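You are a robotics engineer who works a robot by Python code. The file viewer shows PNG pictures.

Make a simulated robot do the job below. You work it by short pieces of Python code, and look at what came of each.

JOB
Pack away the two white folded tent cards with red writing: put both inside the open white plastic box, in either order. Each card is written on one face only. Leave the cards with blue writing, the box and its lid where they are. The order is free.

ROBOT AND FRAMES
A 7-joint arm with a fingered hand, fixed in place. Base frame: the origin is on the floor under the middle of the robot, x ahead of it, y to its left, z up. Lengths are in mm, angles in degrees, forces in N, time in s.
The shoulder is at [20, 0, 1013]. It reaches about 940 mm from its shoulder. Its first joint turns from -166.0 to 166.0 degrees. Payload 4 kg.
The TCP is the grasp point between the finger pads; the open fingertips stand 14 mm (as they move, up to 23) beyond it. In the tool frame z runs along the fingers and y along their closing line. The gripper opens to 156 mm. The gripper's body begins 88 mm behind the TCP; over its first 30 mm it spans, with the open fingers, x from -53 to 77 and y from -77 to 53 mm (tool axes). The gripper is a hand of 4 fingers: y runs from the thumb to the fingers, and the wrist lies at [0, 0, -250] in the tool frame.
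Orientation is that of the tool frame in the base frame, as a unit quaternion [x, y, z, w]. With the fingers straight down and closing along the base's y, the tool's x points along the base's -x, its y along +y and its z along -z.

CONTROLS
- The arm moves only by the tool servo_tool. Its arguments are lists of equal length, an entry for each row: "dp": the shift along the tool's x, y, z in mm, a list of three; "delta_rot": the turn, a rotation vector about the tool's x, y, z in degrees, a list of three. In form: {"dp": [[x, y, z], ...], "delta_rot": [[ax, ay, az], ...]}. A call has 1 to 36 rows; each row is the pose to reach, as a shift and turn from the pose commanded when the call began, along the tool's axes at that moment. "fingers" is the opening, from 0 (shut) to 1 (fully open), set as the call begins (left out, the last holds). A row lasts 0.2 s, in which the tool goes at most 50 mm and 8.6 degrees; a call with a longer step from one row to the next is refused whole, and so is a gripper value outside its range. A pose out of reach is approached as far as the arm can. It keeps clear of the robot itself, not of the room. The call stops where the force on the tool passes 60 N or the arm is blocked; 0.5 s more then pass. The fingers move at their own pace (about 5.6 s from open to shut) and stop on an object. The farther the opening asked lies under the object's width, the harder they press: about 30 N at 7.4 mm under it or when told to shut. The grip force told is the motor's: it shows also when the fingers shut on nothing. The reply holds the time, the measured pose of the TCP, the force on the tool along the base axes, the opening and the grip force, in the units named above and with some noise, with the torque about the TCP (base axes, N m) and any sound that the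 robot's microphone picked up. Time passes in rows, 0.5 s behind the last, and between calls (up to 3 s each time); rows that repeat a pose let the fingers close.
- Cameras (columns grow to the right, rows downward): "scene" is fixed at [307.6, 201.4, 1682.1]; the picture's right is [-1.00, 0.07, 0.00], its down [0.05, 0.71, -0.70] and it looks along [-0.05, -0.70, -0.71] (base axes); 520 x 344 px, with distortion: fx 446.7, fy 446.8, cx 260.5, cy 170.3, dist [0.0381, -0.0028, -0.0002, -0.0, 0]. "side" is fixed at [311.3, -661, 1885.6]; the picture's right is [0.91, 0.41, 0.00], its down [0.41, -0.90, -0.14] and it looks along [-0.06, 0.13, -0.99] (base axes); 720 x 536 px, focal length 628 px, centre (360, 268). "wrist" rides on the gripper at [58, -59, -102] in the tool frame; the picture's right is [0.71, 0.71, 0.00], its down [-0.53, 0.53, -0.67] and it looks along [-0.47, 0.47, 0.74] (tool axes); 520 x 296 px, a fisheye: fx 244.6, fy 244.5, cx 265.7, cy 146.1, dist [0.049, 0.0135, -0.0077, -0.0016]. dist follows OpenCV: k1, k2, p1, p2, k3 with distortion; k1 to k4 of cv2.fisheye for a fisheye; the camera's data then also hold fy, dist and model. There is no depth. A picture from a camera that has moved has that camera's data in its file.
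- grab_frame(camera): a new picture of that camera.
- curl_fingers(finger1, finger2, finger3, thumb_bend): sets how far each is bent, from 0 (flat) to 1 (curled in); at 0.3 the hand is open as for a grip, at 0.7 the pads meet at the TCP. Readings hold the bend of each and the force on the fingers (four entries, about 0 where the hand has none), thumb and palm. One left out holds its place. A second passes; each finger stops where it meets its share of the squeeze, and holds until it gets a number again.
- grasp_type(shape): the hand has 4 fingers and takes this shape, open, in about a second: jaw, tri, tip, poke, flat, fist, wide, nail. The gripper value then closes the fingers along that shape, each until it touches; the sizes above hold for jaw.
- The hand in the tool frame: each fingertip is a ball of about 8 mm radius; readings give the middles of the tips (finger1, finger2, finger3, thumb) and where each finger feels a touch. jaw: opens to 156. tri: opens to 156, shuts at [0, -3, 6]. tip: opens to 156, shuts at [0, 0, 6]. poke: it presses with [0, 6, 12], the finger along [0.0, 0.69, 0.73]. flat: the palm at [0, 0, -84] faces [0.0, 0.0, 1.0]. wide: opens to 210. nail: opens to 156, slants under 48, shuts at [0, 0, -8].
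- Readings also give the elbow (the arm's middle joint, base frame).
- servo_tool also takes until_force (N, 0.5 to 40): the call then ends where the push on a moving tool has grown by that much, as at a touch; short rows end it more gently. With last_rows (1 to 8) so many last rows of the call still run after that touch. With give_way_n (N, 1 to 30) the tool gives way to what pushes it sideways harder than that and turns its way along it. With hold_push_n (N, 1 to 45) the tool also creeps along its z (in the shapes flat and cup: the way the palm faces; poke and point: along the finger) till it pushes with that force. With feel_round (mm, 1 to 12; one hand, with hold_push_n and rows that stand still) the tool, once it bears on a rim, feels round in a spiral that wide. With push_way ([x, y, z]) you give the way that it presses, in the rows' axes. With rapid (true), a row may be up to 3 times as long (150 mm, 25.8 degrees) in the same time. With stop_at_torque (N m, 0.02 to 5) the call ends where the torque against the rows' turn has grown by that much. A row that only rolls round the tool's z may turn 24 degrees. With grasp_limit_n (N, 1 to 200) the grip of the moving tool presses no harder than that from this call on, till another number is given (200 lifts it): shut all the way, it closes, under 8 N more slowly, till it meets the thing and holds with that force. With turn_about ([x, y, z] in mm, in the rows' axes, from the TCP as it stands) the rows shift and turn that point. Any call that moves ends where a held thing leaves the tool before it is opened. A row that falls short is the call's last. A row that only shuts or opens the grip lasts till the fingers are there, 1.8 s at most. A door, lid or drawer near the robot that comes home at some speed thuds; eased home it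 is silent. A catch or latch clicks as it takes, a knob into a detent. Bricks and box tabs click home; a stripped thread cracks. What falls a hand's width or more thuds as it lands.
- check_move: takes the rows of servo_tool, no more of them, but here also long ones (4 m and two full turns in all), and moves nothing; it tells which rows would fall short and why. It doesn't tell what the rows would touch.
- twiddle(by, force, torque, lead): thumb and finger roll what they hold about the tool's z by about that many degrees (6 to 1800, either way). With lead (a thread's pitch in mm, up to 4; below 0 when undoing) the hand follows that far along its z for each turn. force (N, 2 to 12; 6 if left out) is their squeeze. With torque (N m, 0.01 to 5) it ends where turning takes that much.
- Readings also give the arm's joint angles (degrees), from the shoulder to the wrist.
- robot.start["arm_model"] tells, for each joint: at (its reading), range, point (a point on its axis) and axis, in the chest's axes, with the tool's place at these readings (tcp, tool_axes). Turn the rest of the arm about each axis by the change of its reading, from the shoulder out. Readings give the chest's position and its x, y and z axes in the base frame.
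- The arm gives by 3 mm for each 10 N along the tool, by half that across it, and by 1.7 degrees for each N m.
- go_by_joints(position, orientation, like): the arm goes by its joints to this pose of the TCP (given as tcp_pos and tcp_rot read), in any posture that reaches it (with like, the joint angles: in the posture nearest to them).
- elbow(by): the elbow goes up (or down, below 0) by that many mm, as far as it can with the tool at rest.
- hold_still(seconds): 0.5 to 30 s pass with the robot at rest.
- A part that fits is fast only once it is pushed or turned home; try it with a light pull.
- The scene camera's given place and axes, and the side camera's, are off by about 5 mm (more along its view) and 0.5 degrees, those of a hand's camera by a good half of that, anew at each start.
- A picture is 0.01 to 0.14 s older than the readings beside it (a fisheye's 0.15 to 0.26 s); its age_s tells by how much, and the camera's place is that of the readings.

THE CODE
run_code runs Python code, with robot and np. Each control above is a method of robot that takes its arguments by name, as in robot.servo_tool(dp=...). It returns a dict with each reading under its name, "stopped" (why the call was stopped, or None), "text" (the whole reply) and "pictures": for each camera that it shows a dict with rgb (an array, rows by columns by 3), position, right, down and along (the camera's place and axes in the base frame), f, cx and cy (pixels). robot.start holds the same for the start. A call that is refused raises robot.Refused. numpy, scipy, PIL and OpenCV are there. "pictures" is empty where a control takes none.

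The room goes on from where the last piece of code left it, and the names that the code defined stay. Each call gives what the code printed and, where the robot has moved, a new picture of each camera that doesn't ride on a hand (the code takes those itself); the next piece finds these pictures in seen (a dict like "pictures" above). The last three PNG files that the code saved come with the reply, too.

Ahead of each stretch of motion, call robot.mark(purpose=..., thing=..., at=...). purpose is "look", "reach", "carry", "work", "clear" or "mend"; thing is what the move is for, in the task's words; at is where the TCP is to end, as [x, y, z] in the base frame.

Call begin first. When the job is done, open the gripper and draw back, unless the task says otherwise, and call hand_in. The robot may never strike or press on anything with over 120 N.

Request:
begin()

```text
The code runs in /workdir/runs/start0.
clock: 0.0
tcp_pos: [-137.1, -463.8, 1109.2]
tcp_rot: [0.001, 1.0, -0.001, 0.0]
wrist_force: [0.6, 0.6, 0.4]
moment: [0.01, 0.04, 0.01]
finger_gap: 155.8
finger_force: 0.2
shape: jaw
bend: [0.3, 0.3, 0.3, 0.3]
finger forces: [0.0, 0.0, 0.1, 0.0, 0.0, 0.0]
fingertips: [[85.7, 0.2, 6.0], [0.5, 85.9, 6.0], [-86.2, -0.7, 5.2], [0.0, -86.1, 5.9]]
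joint angles: [-21.3, -40.8, -91.9, 73.0, 138.2, -101.5, 8.7]
elbow: [-166.0, -111.7, 1258.8]
chest position: [0.2, 0.2, 1013.7]
chest axes: [[1.0, 0.0002, 0.0], [-0.0002, 1.0, 0.0], [0.0, 0.0, 1.0]]
at 0 s; pictures: scene, side
```

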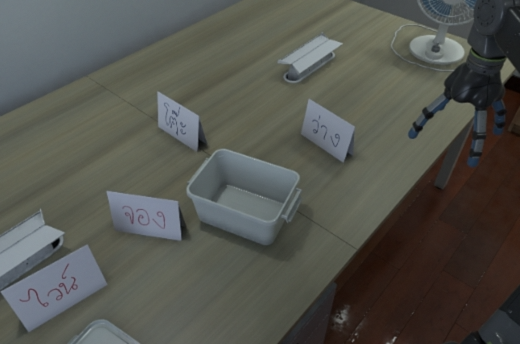

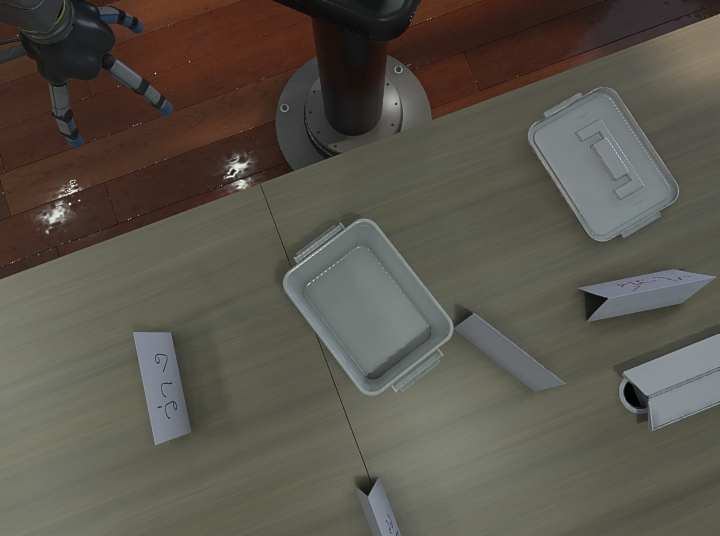

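```python
import cv2, json
from PIL import Image
st=robot.start
print(st.keys())
for k,v in st.items():
    if k not in('pictures','text'): print(k,v)
for c,p in st['pictures'].items():
    print(c,{k:v for k,v in p.items() if k!='rgb'})
def avg(cam,n=8):
    a=[]
    for i in range(n):
        r=robot.grab_frame(camera=cam)
        a.append(r['pictures'][cam]['rgb'].astype(np.float32))
    p=dict(r['pictures'][cam]); p['rgb']=np.mean(a,0)
    return p
sc=avg('scene'); sd=avg('side'); wr=avg('wrist',4)
def save(p,name,box=None,s=3,gain=1.5):
    im=p['rgb'] if isinstance(p,dict) else p
    if box: im=im[box[1]:box[3],box[0]:box[2]]
    im=cv2.resize(np.clip(im.astype(np.float32)*gain,0,255),None,fx=s,fy=s,interpolation=cv2.INTER_CUBIC)
    Image.fromarray(np.clip(im,0,255).astype(np.uint8)).save(name)
save(sc,'sc.png');save(sd,'sd.png',s=2);save(wr,'wr.png')
print({k:v for k,v in wr.items() if k!='rgb'})
```

```text
dict_keys(['stopped', 'text', 'clock', 'tcp_pos', 'tcp_rot', 'wrist_force', 'moment', 'finger_gap', 'finger_force', 'shape', 'bend', 'finger forces', 'fingertips', 'joint angles', 'elbow', 'chest position', 'chest axes', 'pictures', 'arm_model'])
stopped None
clock 0.0
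tcp_pos [-137.1, -463.8, 1109.2]
tcp_rot [0.001, 1.0, -0.001, 0.0]
wrist_force [0.6, 0.6, 0.4]
moment [0.01, 0.04, 0.01]
finger_gap 155.8
finger_force 0.2
shape jaw
bend [0.3, 0.3, 0.3, 0.3]
finger forces [0.0, 0.0, 0.1, 0.0, 0.0, 0.0]
fingertips [[85.7, 0.2, 6.0], [0.5, 85.9, 6.0], [-86.2, -0.7, 5.2], [0.0, -86.1, 5.9]]
joint angles [-21.3, -40.8, -91.9, 73.0, 138.2, -101.5, 8.7]
elbow [-166.0, -111.7, 1258.8]
chest position [0.2, 0.2, 1013.7]
chest axes [[1.0, 0.0002, 0.0], [-0.0002, 1.0, 0.0], [0.0, 0.0, 1.0]]
arm_model {'at': [-21.28, -40.8, -91.91, 73.03, 138.21, -101.48, 8.68], 'range': [[-164.0, 164.0], [-84.0, 118.0], [-147.0, 147.0], [2.0, 147.0], [-164.0, 164.0], [-115.0, 55.0], [-172.0, 172.0]], 'point': [[20.0, 0.0, -164.7], [20.0, 0.0, 0.0], [-39.5, -23.2, 74.0], [-165.7, -112.3, 245.7], [-174.0, -223.4, 296.3], [-137.6, -463.4, 345.8], [-137.6, -463.5, 275.8]], 'axis': [[0.0, 0.0, -1.0], [-0.3629, 0.9318, 0.0], [-0.6089, -0.2371, 0.757], [0.7171, 0.2434, 0.6531], [0.1467, -0.9687, 0.2001], [-0.9887, -0.1497, -0.0001], [0.0003, -0.0011, -1.0]], 'slides': [False, False, False, False, False, False, False], 'tcp': [-137.5, -463.7, 95.5], 'tool_axes': [[-1.0, 0.0012, -0.0003], [0.0012, 1.0, -0.0011], [0.0003, -0.0011, -1.0]]}
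scene {'position': array([ 307.6,  201.4, 1682.1]), 'right': array([-0.9976,  0.0685,  0.    ]), 'down': array([ 0.0488,  0.7101, -0.7024]), 'along': array([-0.0481, -0.7007, -0.7118]), 'f': 446.7, 'cx': 260.5, 'cy': 170.3, 'fy': 446.8, 'dist': array([ 0.0381, -0.0028, -0.0002, -0.    ,  0.    ]), 'model': 'radial', 'age_s': 0.122}
wrist {'position': array([-196.1, -522.4, 1211. ]), 'right': array([-7.058e-01,  7.084e-01,  5.000e-04]), 'down': array([0.5279, 0.5255, 0.6672]), 'along': array([ 0.4724,  0.4712, -0.7449]), 'f': 244.6, 'cx': 265.7, 'cy': 146.1, 'fy': 244.5, 'dist': array([ 0.049 ,  0.0135, -0.0077, -0.0016]), 'model': 'fisheye', 'age_s': 0.241}
side {'position': array([ 311.3, -661. , 1885.6]), 'right': array([0.9111, 0.4122, 0.    ]), 'down': array([ 0.408 , -0.9018, -0.1423]), 'along': array([-0.0587,  0.1297, -0.9898]), 'f': 628.5, 'cx': 360.0, 'cy': 268.0, 'age_s': 0.13}
{'position': array([-196.1, -522.4, 1211. ]), 'right': array([-7.058e-01,  7.084e-01,  5.000e-04]), 'down': array([0.5279, 0.5255, 0.6672]), 'along': array([ 0.4724,  0.4712, -0.7449]), 'f': 244.6, 'cx': 265.7, 'cy': 146.1, 'fy': 244.5, 'dist': array([ 0.049 ,  0.0135, -0.0077, -0.0016]), 'model': 'fisheye', 'age_s': 0.241}
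at 0 s; pictures: sc.png, sd.png, wr.png
```

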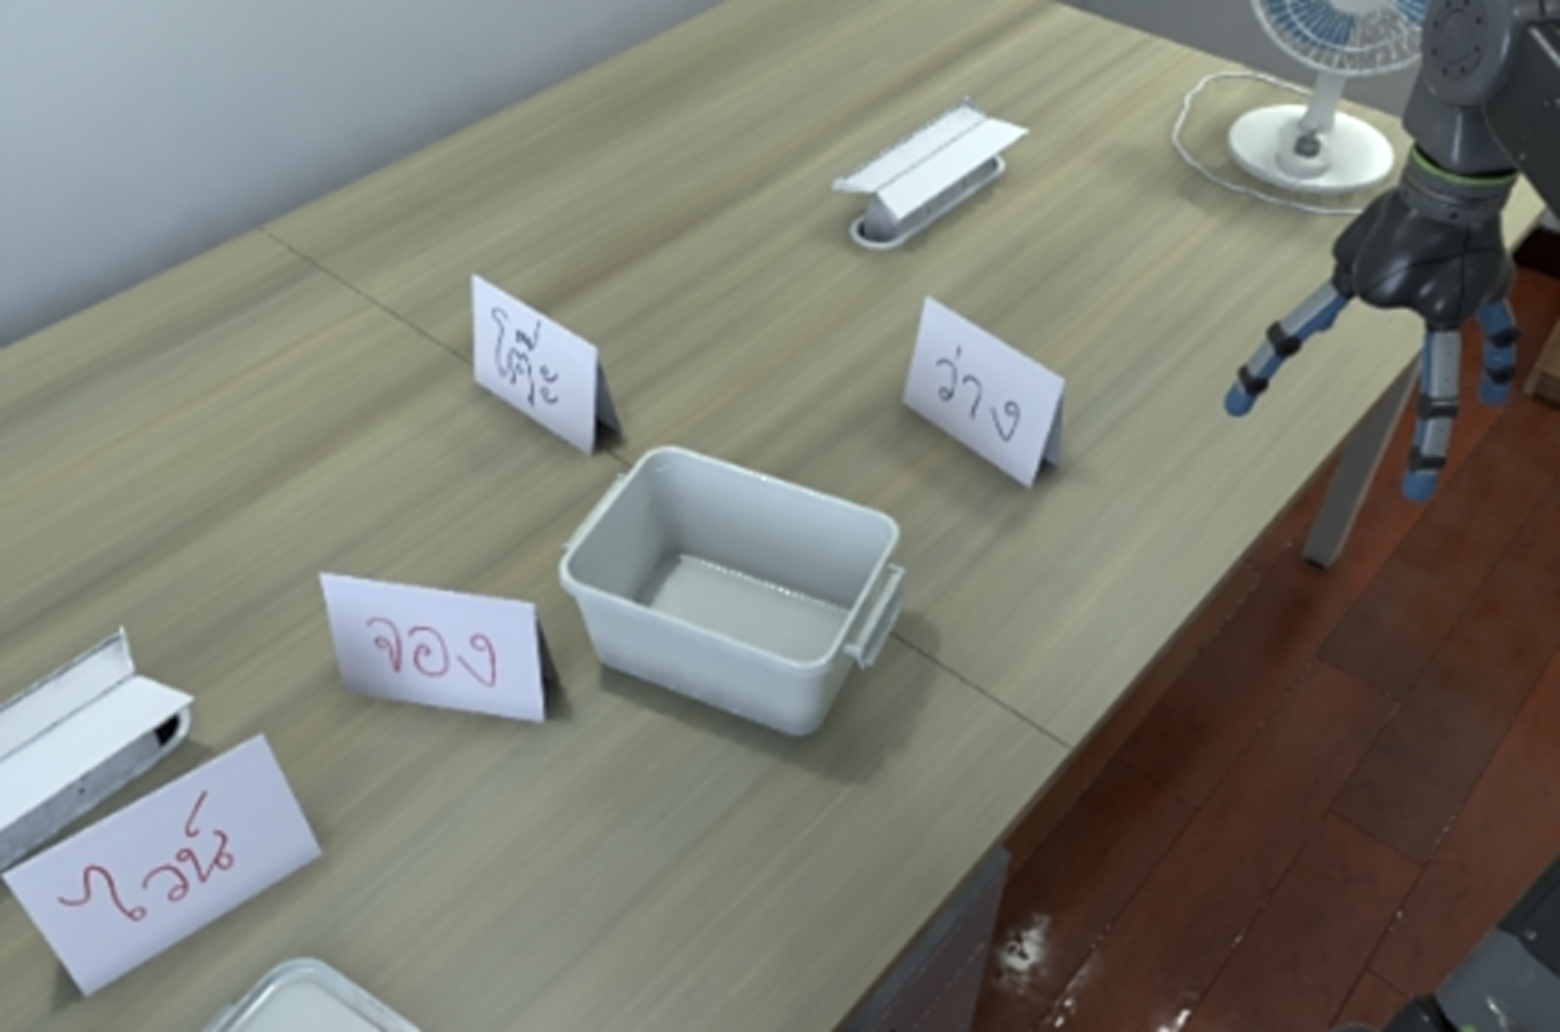

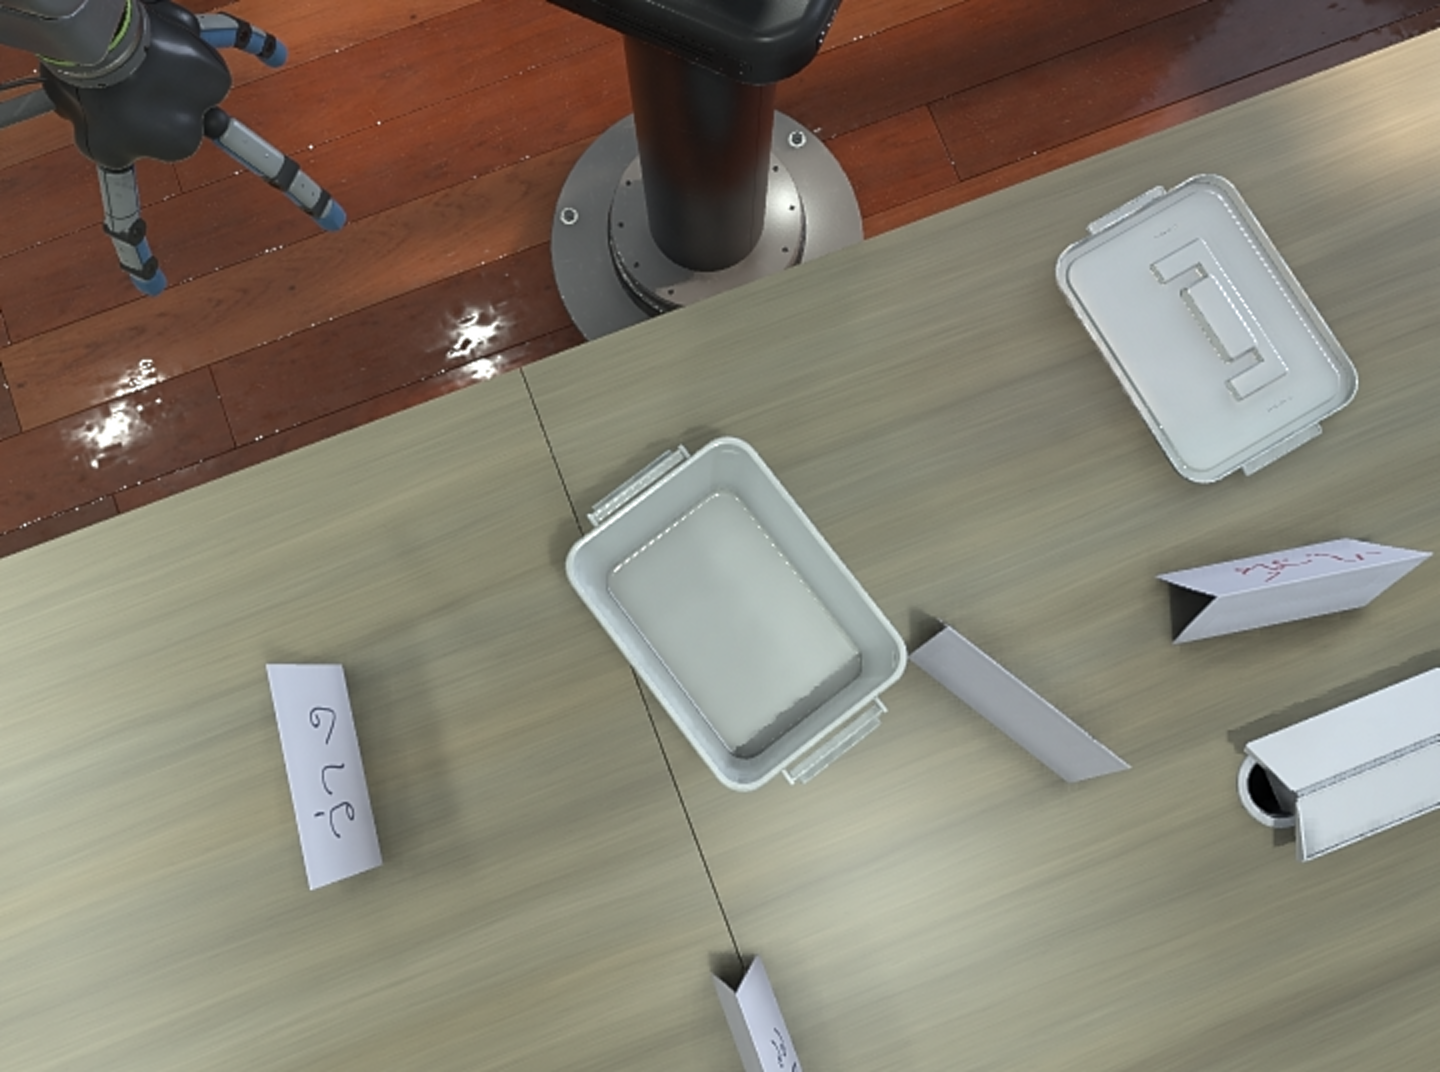

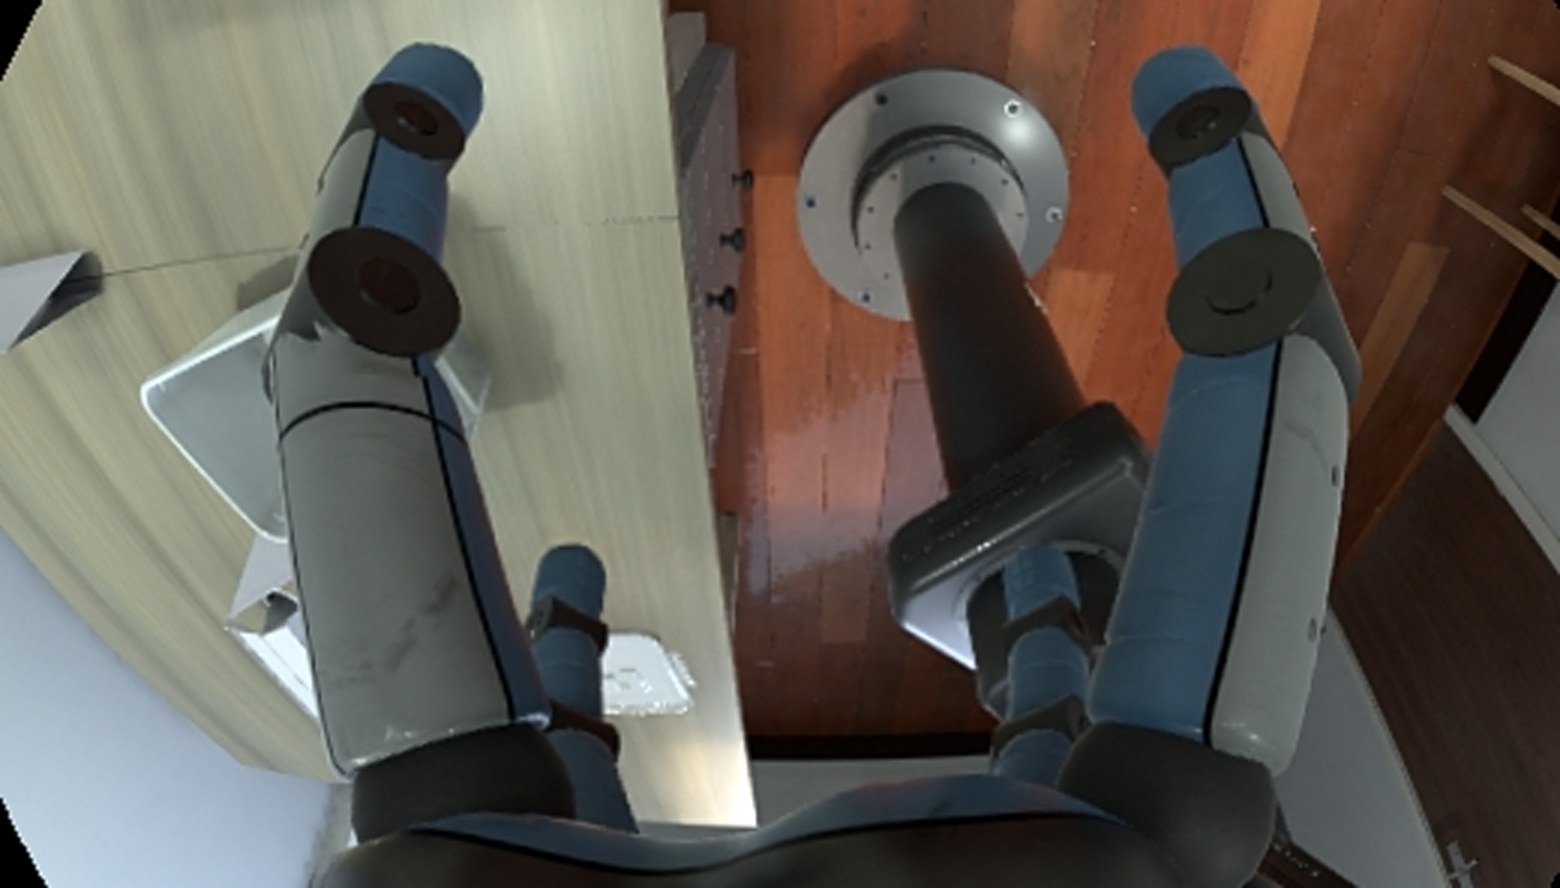

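```python
def crop(p,box,s=8,gain=1.5,step=10,pts=None):
    im=p['rgb'][box[1]:box[3],box[0]:box[2]].astype(np.float32)
    im=cv2.resize(np.clip(im*gain,0,255),None,fx=s,fy=s,interpolation=cv2.INTER_CUBIC)
    im=np.ascontiguousarray(np.clip(im,0,255).astype(np.uint8))
    for x in range((box[0]//step+1)*step,box[2],step):
        X=int((x-box[0]+.5)*s); cv2.line(im,(X,0),(X,8),(255,255,0),1); cv2.putText(im,str(x),(X-12,20),0,.4,(255,255,0),1)
        for y in range((box[1]//step+1)*step,box[3],step):
            Y=int((y-box[1]+.5)*s); cv2.circle(im,(X,Y),1,(255,255,0),-1)
    for y in range((box[1]//step+1)*step,box[3],step):
        Y=int((y-box[1]+.5)*s); cv2.putText(im,str(y),(0,Y+4),0,.4,(255,255,0),1)
    if pts is not None:
        for q in pts:
            cv2.drawMarker(im,(int((q[0]-box[0]+.5)*s),int((q[1]-box[1]+.5)*s)),(255,0,0),cv2.MARKER_CROSS,9,1)
    return im
def sv(im,n): Image.fromarray(im).save(n)
sv(crop(sc,(0,175,200,344),7),'a.png')
sv(crop(sd,(440,255,720,405),5),'b.png')
sv(crop(sc,(145,80,365,255),6),'c.png')
```

```text
at 0 s; pictures: a.png, b.png, c.png
```

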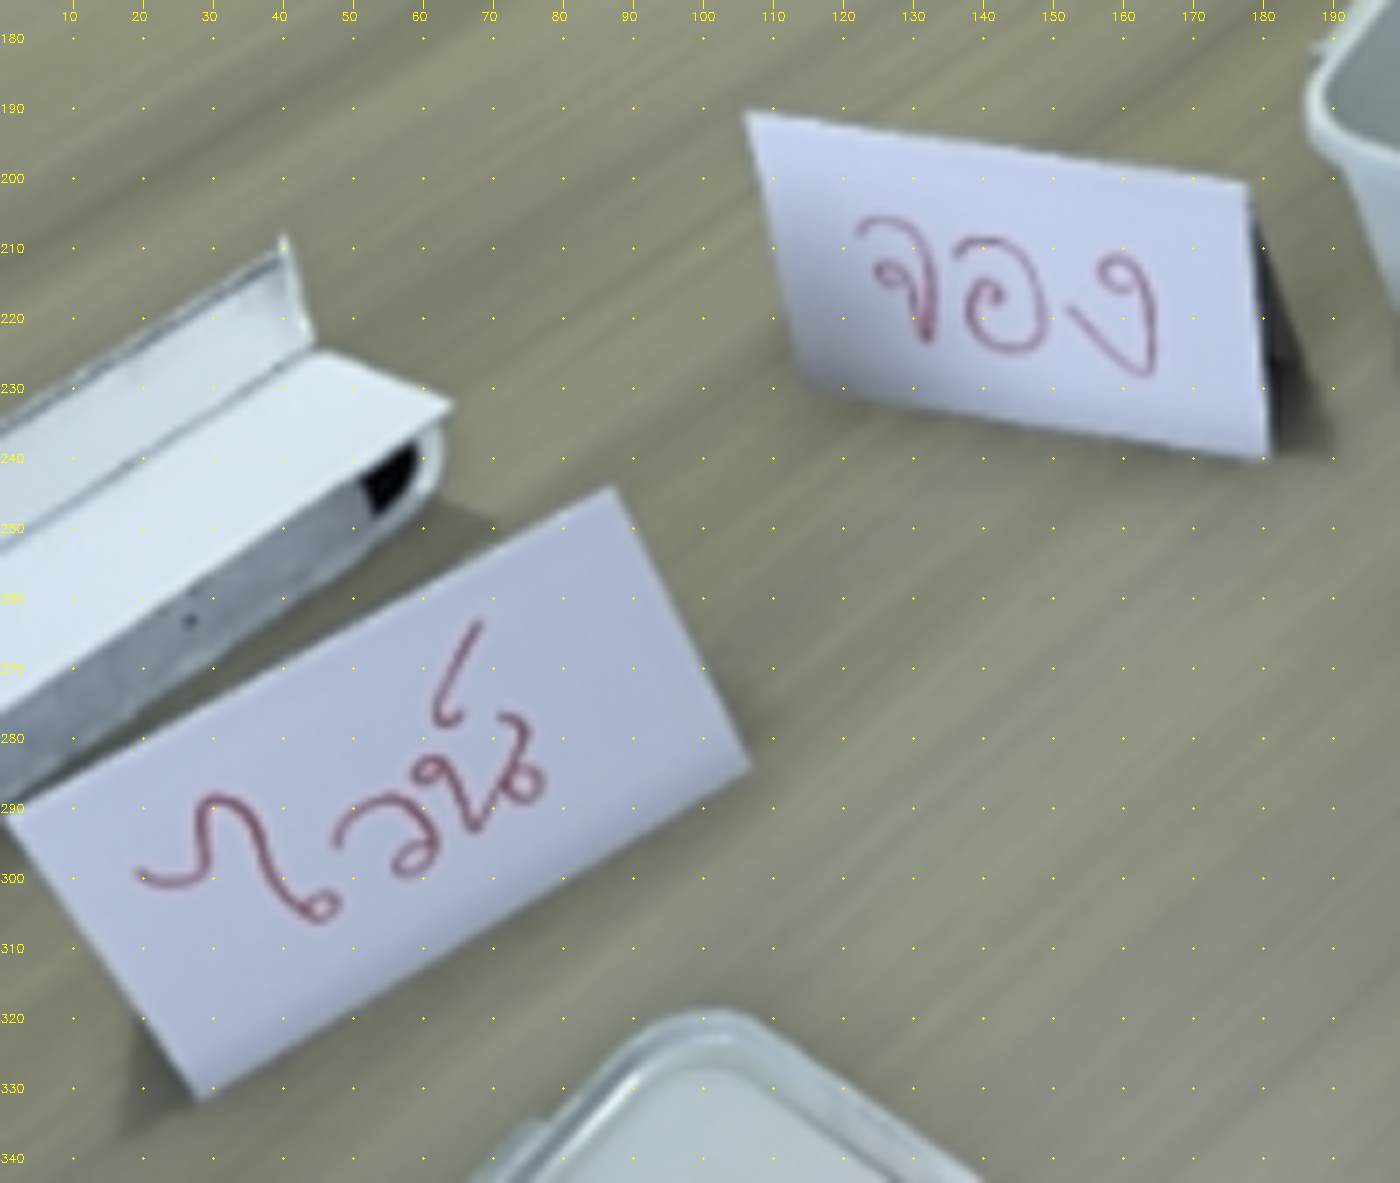

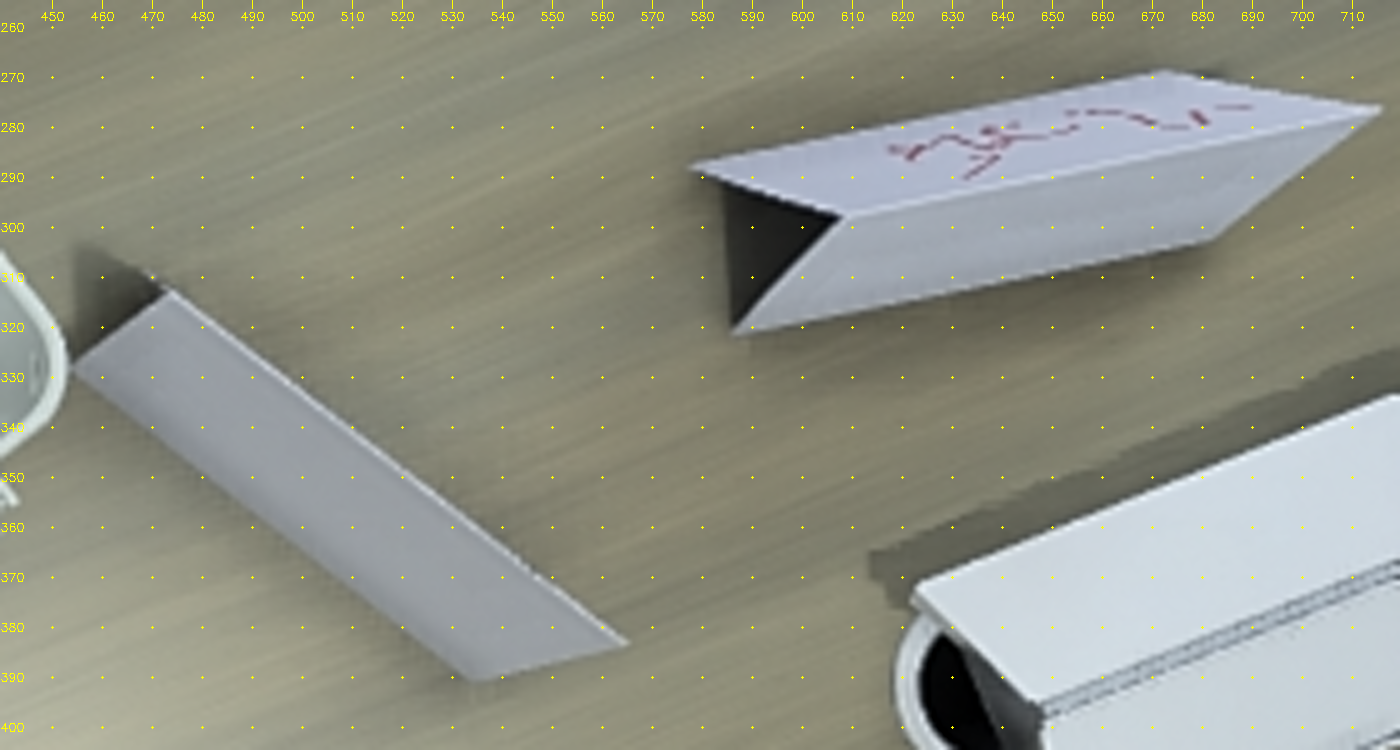

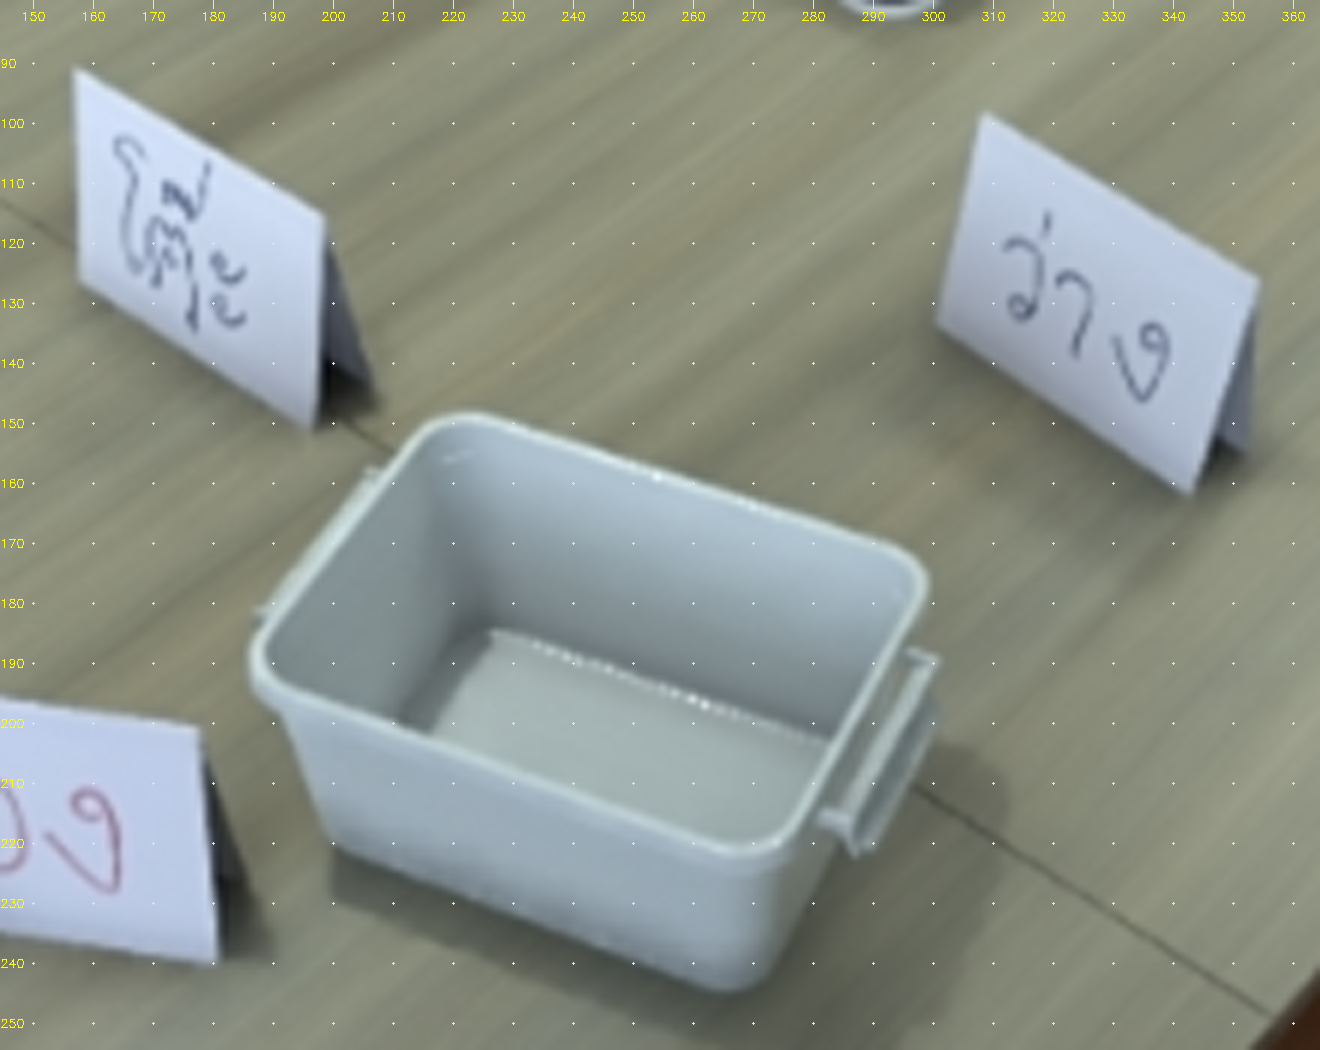

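```python
sv(crop(sd,(250,170,470,410),5),'a.png')
sv(crop(sd,(20,0,200,160),7,2),'b.png')
sv(crop(sc,(390,80,520,180),9,2),'c.png')
def ray(p,uv):
    uv=np.array(uv,float).reshape(1,1,2)
    K=np.array([[p['f'],0,p['cx']],[0,p.get('fy',p['f']),p['cy']],[0,0,1]])
    m=p.get('model')
    if m=='fisheye': n=cv2.fisheye.undistortPoints(uv,K,np.array(p['dist'],float))[0,0]
    elif m: n=cv2.undistortPoints(uv,K,np.array(p['dist'],float))[0,0]
    else: n=np.array([(uv[0,0,0]-p['cx'])/p['f'],(uv[0,0,1]-p['cy'])/p['f']])
    d=n[0]*np.array(p['right'])+n[1]*np.array(p['down'])+np.array(p['along'])
    return np.array(p['position'],float),d/np.linalg.norm(d)
def proj(p,X):
    X=np.atleast_2d(np.array(X,float))-p['position']
    c=np.stack([X@p['right'],X@p['down'],X@p['along']],1)
    m=p.get('model')
    if m=='fisheye':
        r=np.hypot(c[:,0],c[:,1])+1e-9; th=np.arctan2(r,c[:,2]); k=p['dist']
        td=th*(1+k[0]*th**2+k[1]*th**4+k[2]*th**6+k[3]*th**8); n=c[:,:2]*(td/r)[:,None]
    else:
        n=c[:,:2]/c[:,2:]
        if m:
            k=p['dist']; r2=(n**2).sum(1); x,y=n[:,0],n[:,1]; f=1+k[0]*r2+k[1]*r2**2+k[4]*r2**3
            n=np.stack([x*f+2*k[2]*x*y+k[3]*(r2+2*x*x),y*f+k[2]*(r2+2*y*y)+2*k[3]*x*y],1)
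    return np.stack([n[:,0]*p['f']+p['cx'],n[:,1]*p.get('fy',p['f'])+p['cy']],1)
def tri(*obs):
    A=np.zeros((3,3));b=np.zeros(3);rs=[ray(p,uv) for p,uv in obs]
    for o,d in rs:
        M=np.eye(3)-np.outer(d,d);A+=M;b+=M@o
    X=np.linalg.solve(A,b)
    return X,[np.linalg.norm(np.cross(X-o,d)) for o,d in rs]
def onz(p,uv,z):
    o,d=ray(p,uv); return o+d*(z-o[2])/d[2]
np.set_printoptions(precision=1,suppress=True)
M={'A top near':((177.7,200.7),(473.5,312.3)),'A top far':((105.8,190.3),(565.5,383.3)),
'B top near':((87.2,243.7),(608.5,297.7)),'B top far':((0,291.3),(716.5,276.3)),
'B bot near':((107,284),(577,287.8)),'B bot far':((28.3,332),(672.5,268.3)),
'C top a':((308.5,98),(154.8,444.5)),'C top b':((354.5,126),(132.8,331.5)),'C bot a':((300.3,133.5),(190.5,432)),'C bot b':((343.2,162.3),(170.5,332)),
'D top':((198.7,115.5),(368,495.5)),'D bot':((196.7,151.5),(378,477)),'seam':((356.3,249),(260.3,183.5))}
for k,(a,b) in M.items():
    X,e=tri((sc,a),(sd,b)); print(k,X,np.array(e))
```

```text
A top near [ 453.9 -516.7  861.7] [4.7 4.7]
A top far [ 631.5 -560.9  863.4] [4.1 4.1]
B top near [ 644.6 -403.7  863. ] [4. 4.]
B top far [ 792.3 -298.1  865.1] [3.7 3.7]
B bot near [ 627.3 -378.3  734.6] [4.7 4.7]
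B bot far [ 774.3 -271.9  736.8] [4.8 4.8]
C top a [  75.4 -919.6  853.3] [6.1 6.1]
C top b [ -37.4 -774.4  855.5] [6.7 6.7]
C bot a [  93.6 -906.8  720.8] [6.7 6.7]
C bot b [ -19.6 -761.2  723.1] [6.7 6.7]
D top [ 414.4 -850.2  856.3] [3.7 3.7]
D bot [ 432.  -838.3  723.6] [5.2 5.2]
seam [  11.2 -440.5  728.5] [7.3 7.3]
at 0 s; pictures: a.png, b.png, c.png
```

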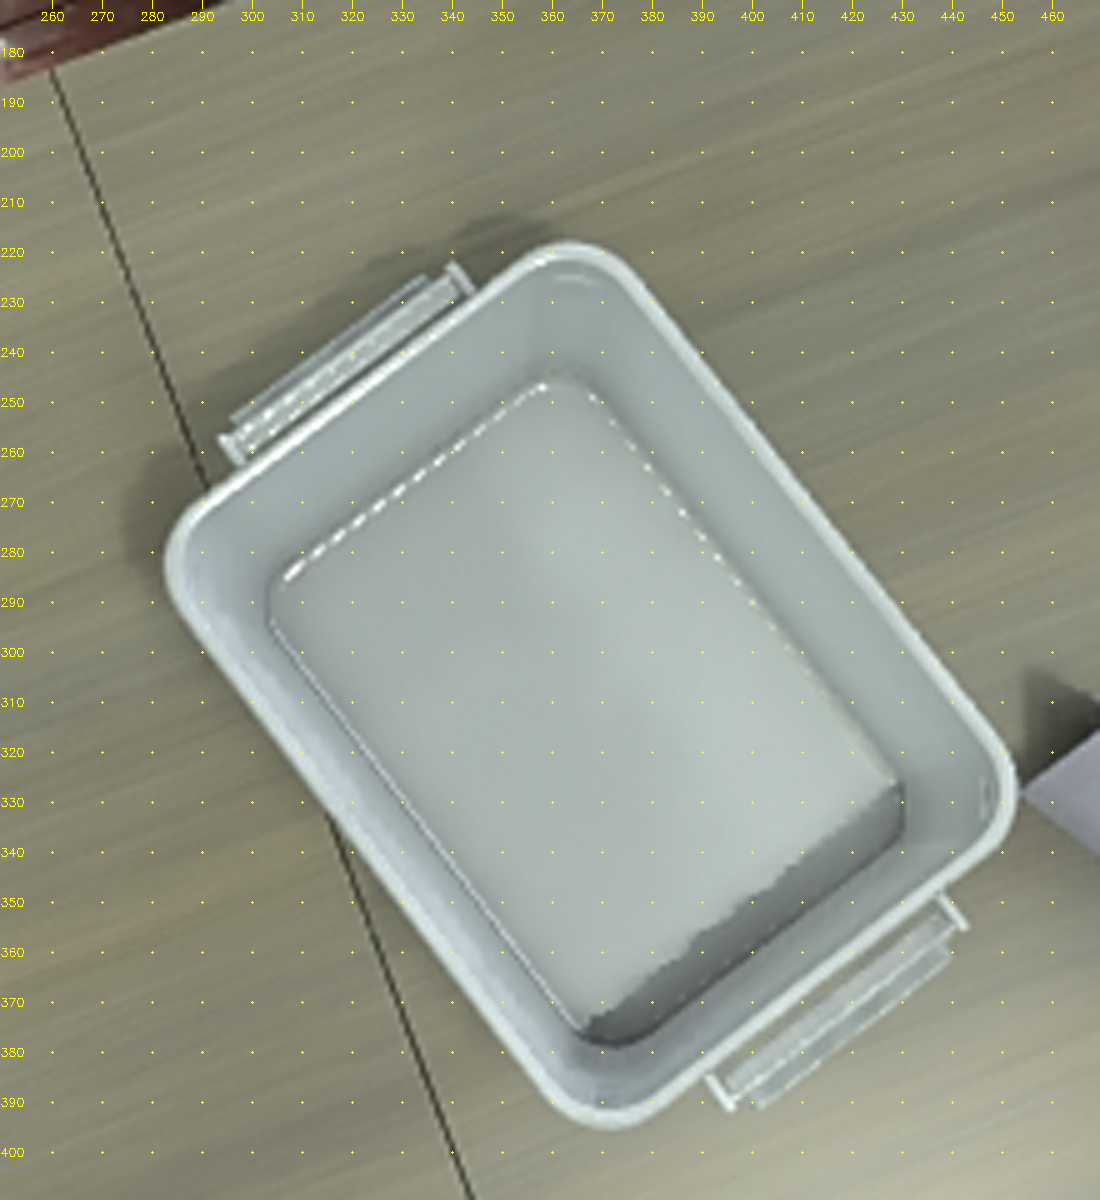

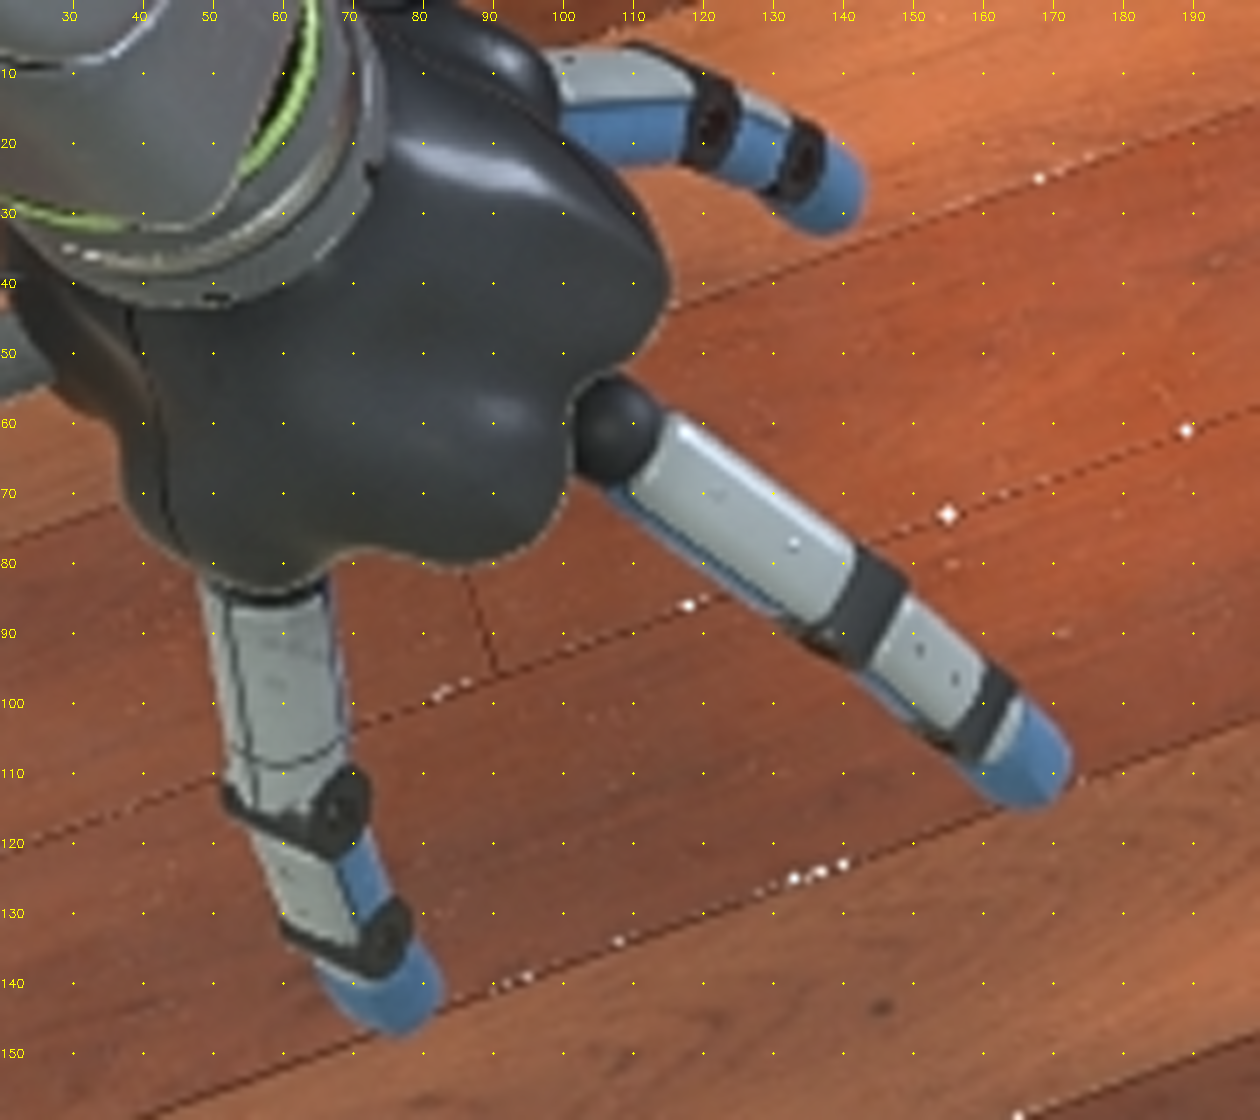

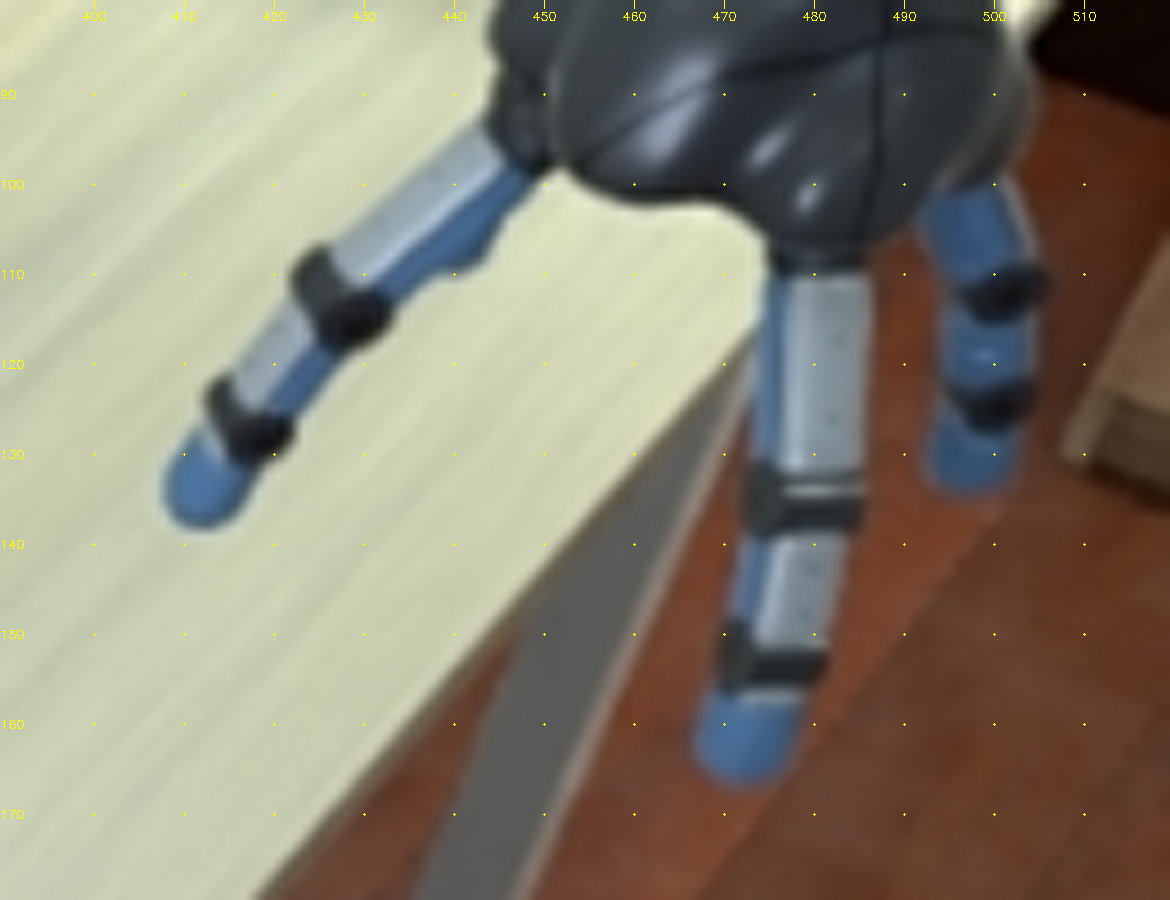

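```python
sv(crop(sd,(265,45,440,180),7,2),'a.png')
sv(crop(wr,(255,15,370,115),10,1.6),'b.png')
sv(np.hstack([crop(sd,(120,320,205,455),7),np.vstack([crop(sd,(345,466,415,536),7),crop(wr,(0,65,70,130),7)])]),'c.png')
from scipy.spatial.transform import Rotation as Rot
def tips(r):
    return np.array(r['tcp_pos'])+Rot.from_quat(r['tcp_rot']).apply(np.array(r['fingertips']))
T0=np.array(st['tcp_pos'])+Rot.from_quat(st['tcp_rot']).apply([[86,0,6],[0,86,6],[-86,0,6],[0,-86,6]])
print(T0);print(proj(sc,T0));print(proj(sd,T0));print(proj(wr,T0))
```

```text
[[-223.1 -463.6 1103.2]
 [-136.9 -377.8 1103. ]
 [ -51.1 -464.  1103.2]
 [-137.3 -549.8 1103.4]]
[[502.4 124.5]
 [477.2 156.2]
 [417.  128.5]
 [444.4 100.6]]
[[ 53.4  52.8]
 [141.2  22.7]
 [169.5 104.1]
 [ 80.2 135.4]]
[[397.7  25.7]
 [346.2 192.8]
 [184.6 193. ]
 [132.8  25.9]]
at 0 s; pictures: a.png, b.png, c.png
```

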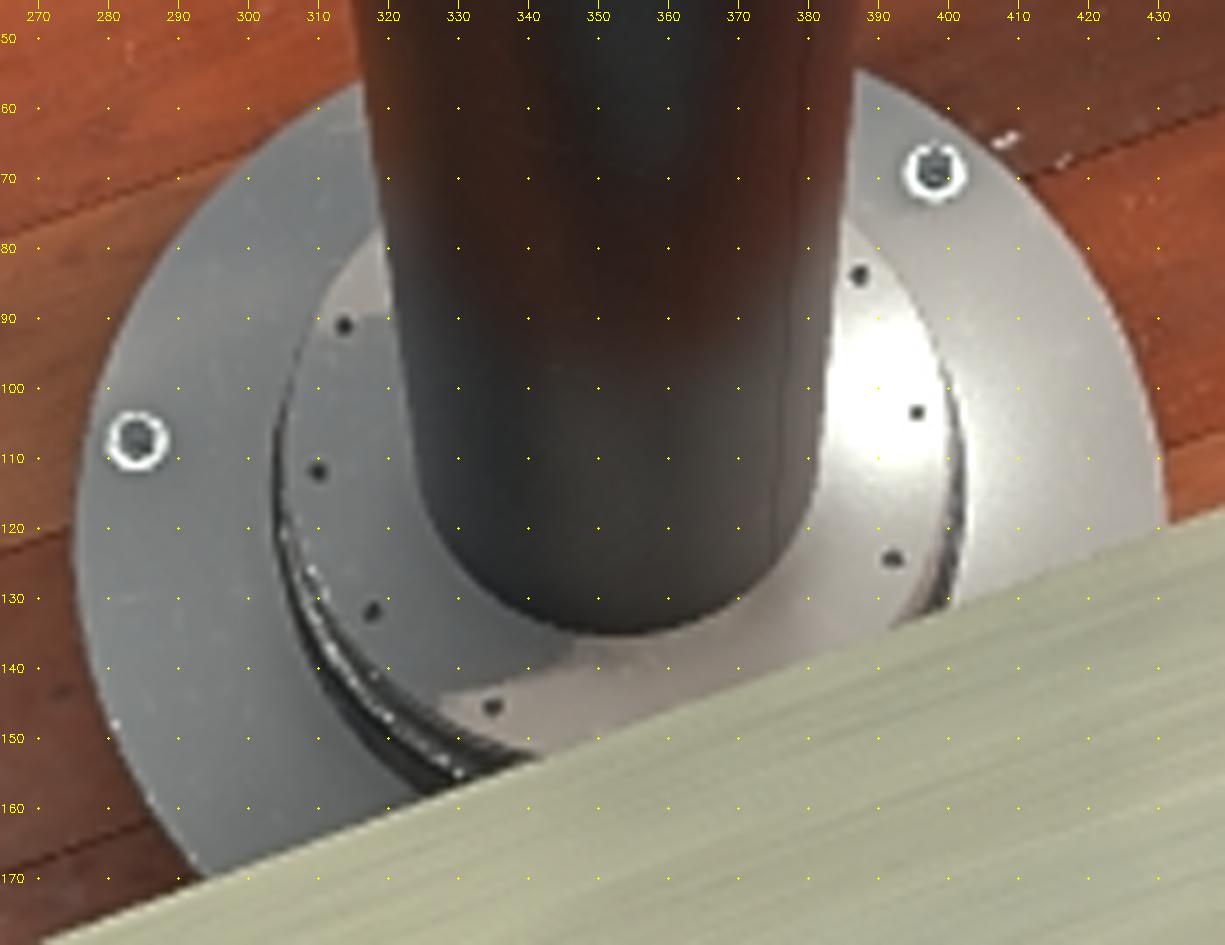

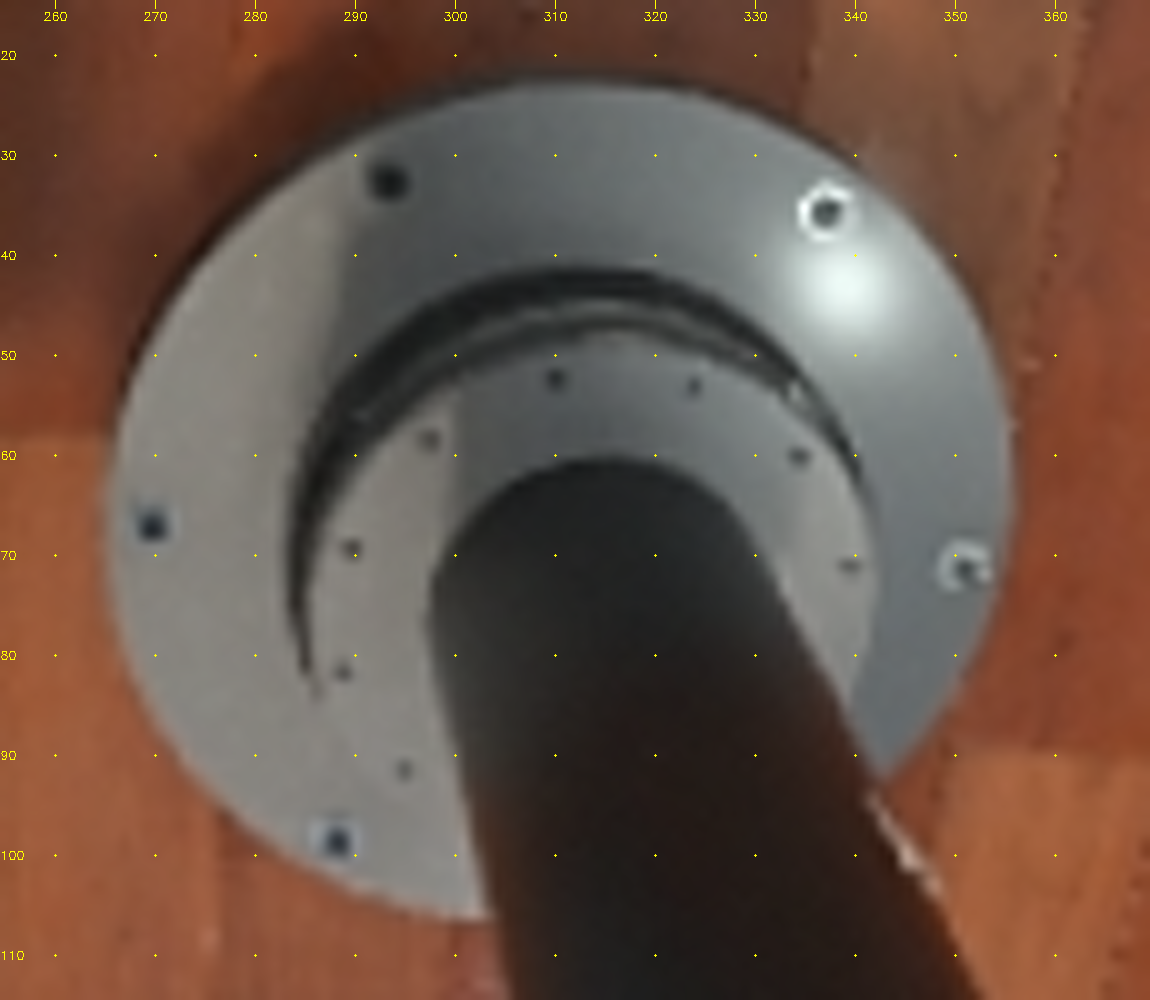

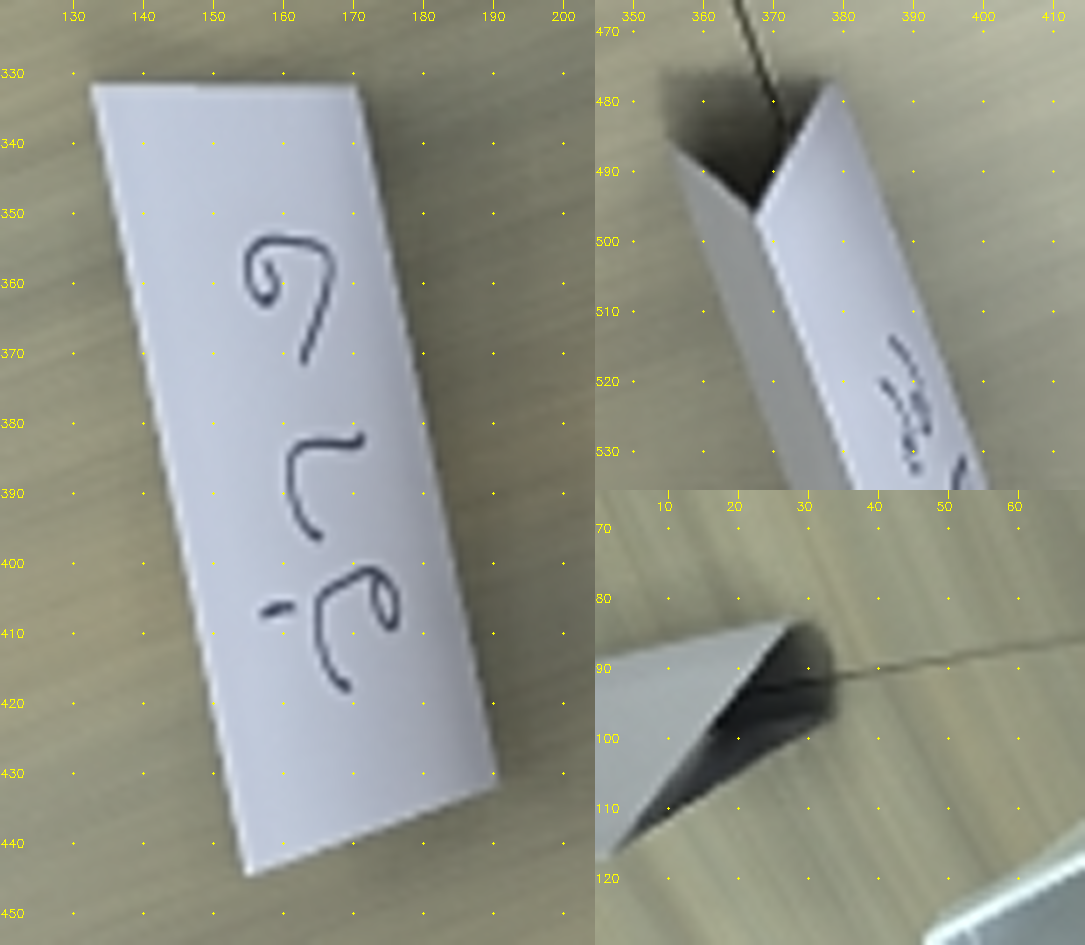

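```python
from scipy.optimize import least_squares
def corr(p,c,Rt=None):
    # c: 3 mm, 3 deg, in camera axes
    q=dict(p); B=np.stack([p['right'],p['down'],p['along']],1)
    R=B@Rot.from_rotvec(np.radians(c[3:6])).as_matrix()
    q['position']=np.array(p['position'])+B@c[:3]; q['right'],q['down'],q['along']=R[:,0],R[:,1],R[:,2]
    return q
def cardpt(c,zt,e,s):
    x,y,a,L,H,W=c; u=np.array([np.cos(np.radians(a)),np.sin(np.radians(a)),0]); n=np.array([-u[1],u[0],0])
    return np.array([x,y,zt])+u*e*L/2+n*s*W/2+np.array([0,0,H*(1-abs(s))])
for uv in [(313.7,91),(310,112),(317.7,132),(335,145.5),(392,124.3),(395.5,103.3),(387.3,83.7)]:
    X=onz(sd,uv,100); print(X,np.hypot(*X[:2]),np.degrees(np.arctan2(X[1],X[0])))
for uv in [(295,91.5),(288.8,81.6),(289.6,69.3),(297.5,58.4),(310,52.3),(324,53),(334.5,60),(339.4,71)]:
    X=onz(wr,uv,100); print(X,np.hypot(*X[:2]),np.degrees(np.arctan2(X[1],X[0])))
for p,uv in [(sd,(284,107.3)),(sd,(398,69)),(wr,(288.2,98.6)),(wr,(269.7,67)),(wr,(293.3,32.6)),(wr,(337.2,35.6)),(wr,(351,71.3))]:
    X=onz(p,uv,20); print(X,np.hypot(*X[:2]),np.degrees(np.arctan2(X[1],X[0])))
```

```text
[-141.3    3.3  100. ] 141.32169953318066 178.68188064028539
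[-123.6  -61.   100. ] 137.78335763201972 -153.73756541823226
[ -76.6 -107.8  100. ] 132.23845367945162 -125.37192918492596
[ -12.5 -124.5  100. ] 125.10595984377353 -95.73713181395512
[114.3   4.7 100. ] 114.42528217409561 2.345571508308487
[ 97.3  68.8 100. ] 119.16529907510323 35.261267530079806
[ 49.9 115.  100. ] 125.42350446516129 66.53195789540591
[133.8  20.5 100. ] 135.3153687565731 8.697533497124121
[118.4 -44.5 100. ] 126.454856468574 -20.605781152321153
[ 70. -92. 100.] 115.59318014289249 -52.744820542606206
[   4.1 -108.3  100. ] 108.39843369732822 -87.85678942765631
[-60. -91. 100.] 109.02941773548213 -123.41549203493373
[-107.7  -42.6  100. ] 115.81001985936282 -158.42743276312152
[-124.1   21.1  100. ] 125.86085717428138 170.36792796004482
[-107.3   85.8  100. ] 137.42384789198178 141.35940445765544
[-223.3  -53.6   20. ] 229.60570268188215 -166.511740193223
[ 49.1 208.2  20. ] 213.88651587752074 76.73894248764782
[215.3  67.2  20. ] 225.5916958901412 17.33873855224944
[ 154.1 -143.3   20. ] 210.46387538692593 -42.91744480298908
[ -57.5 -195.    20. ] 203.28876301612664 -106.44105459293897
[-209.9  -36.3   20. ] 212.99103678184792 -170.1801276797188
[-148.8  174.6   20. ] 229.43415913512067 130.42929481312208
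at 0 s; pictures: none, as the robot has not moved
```

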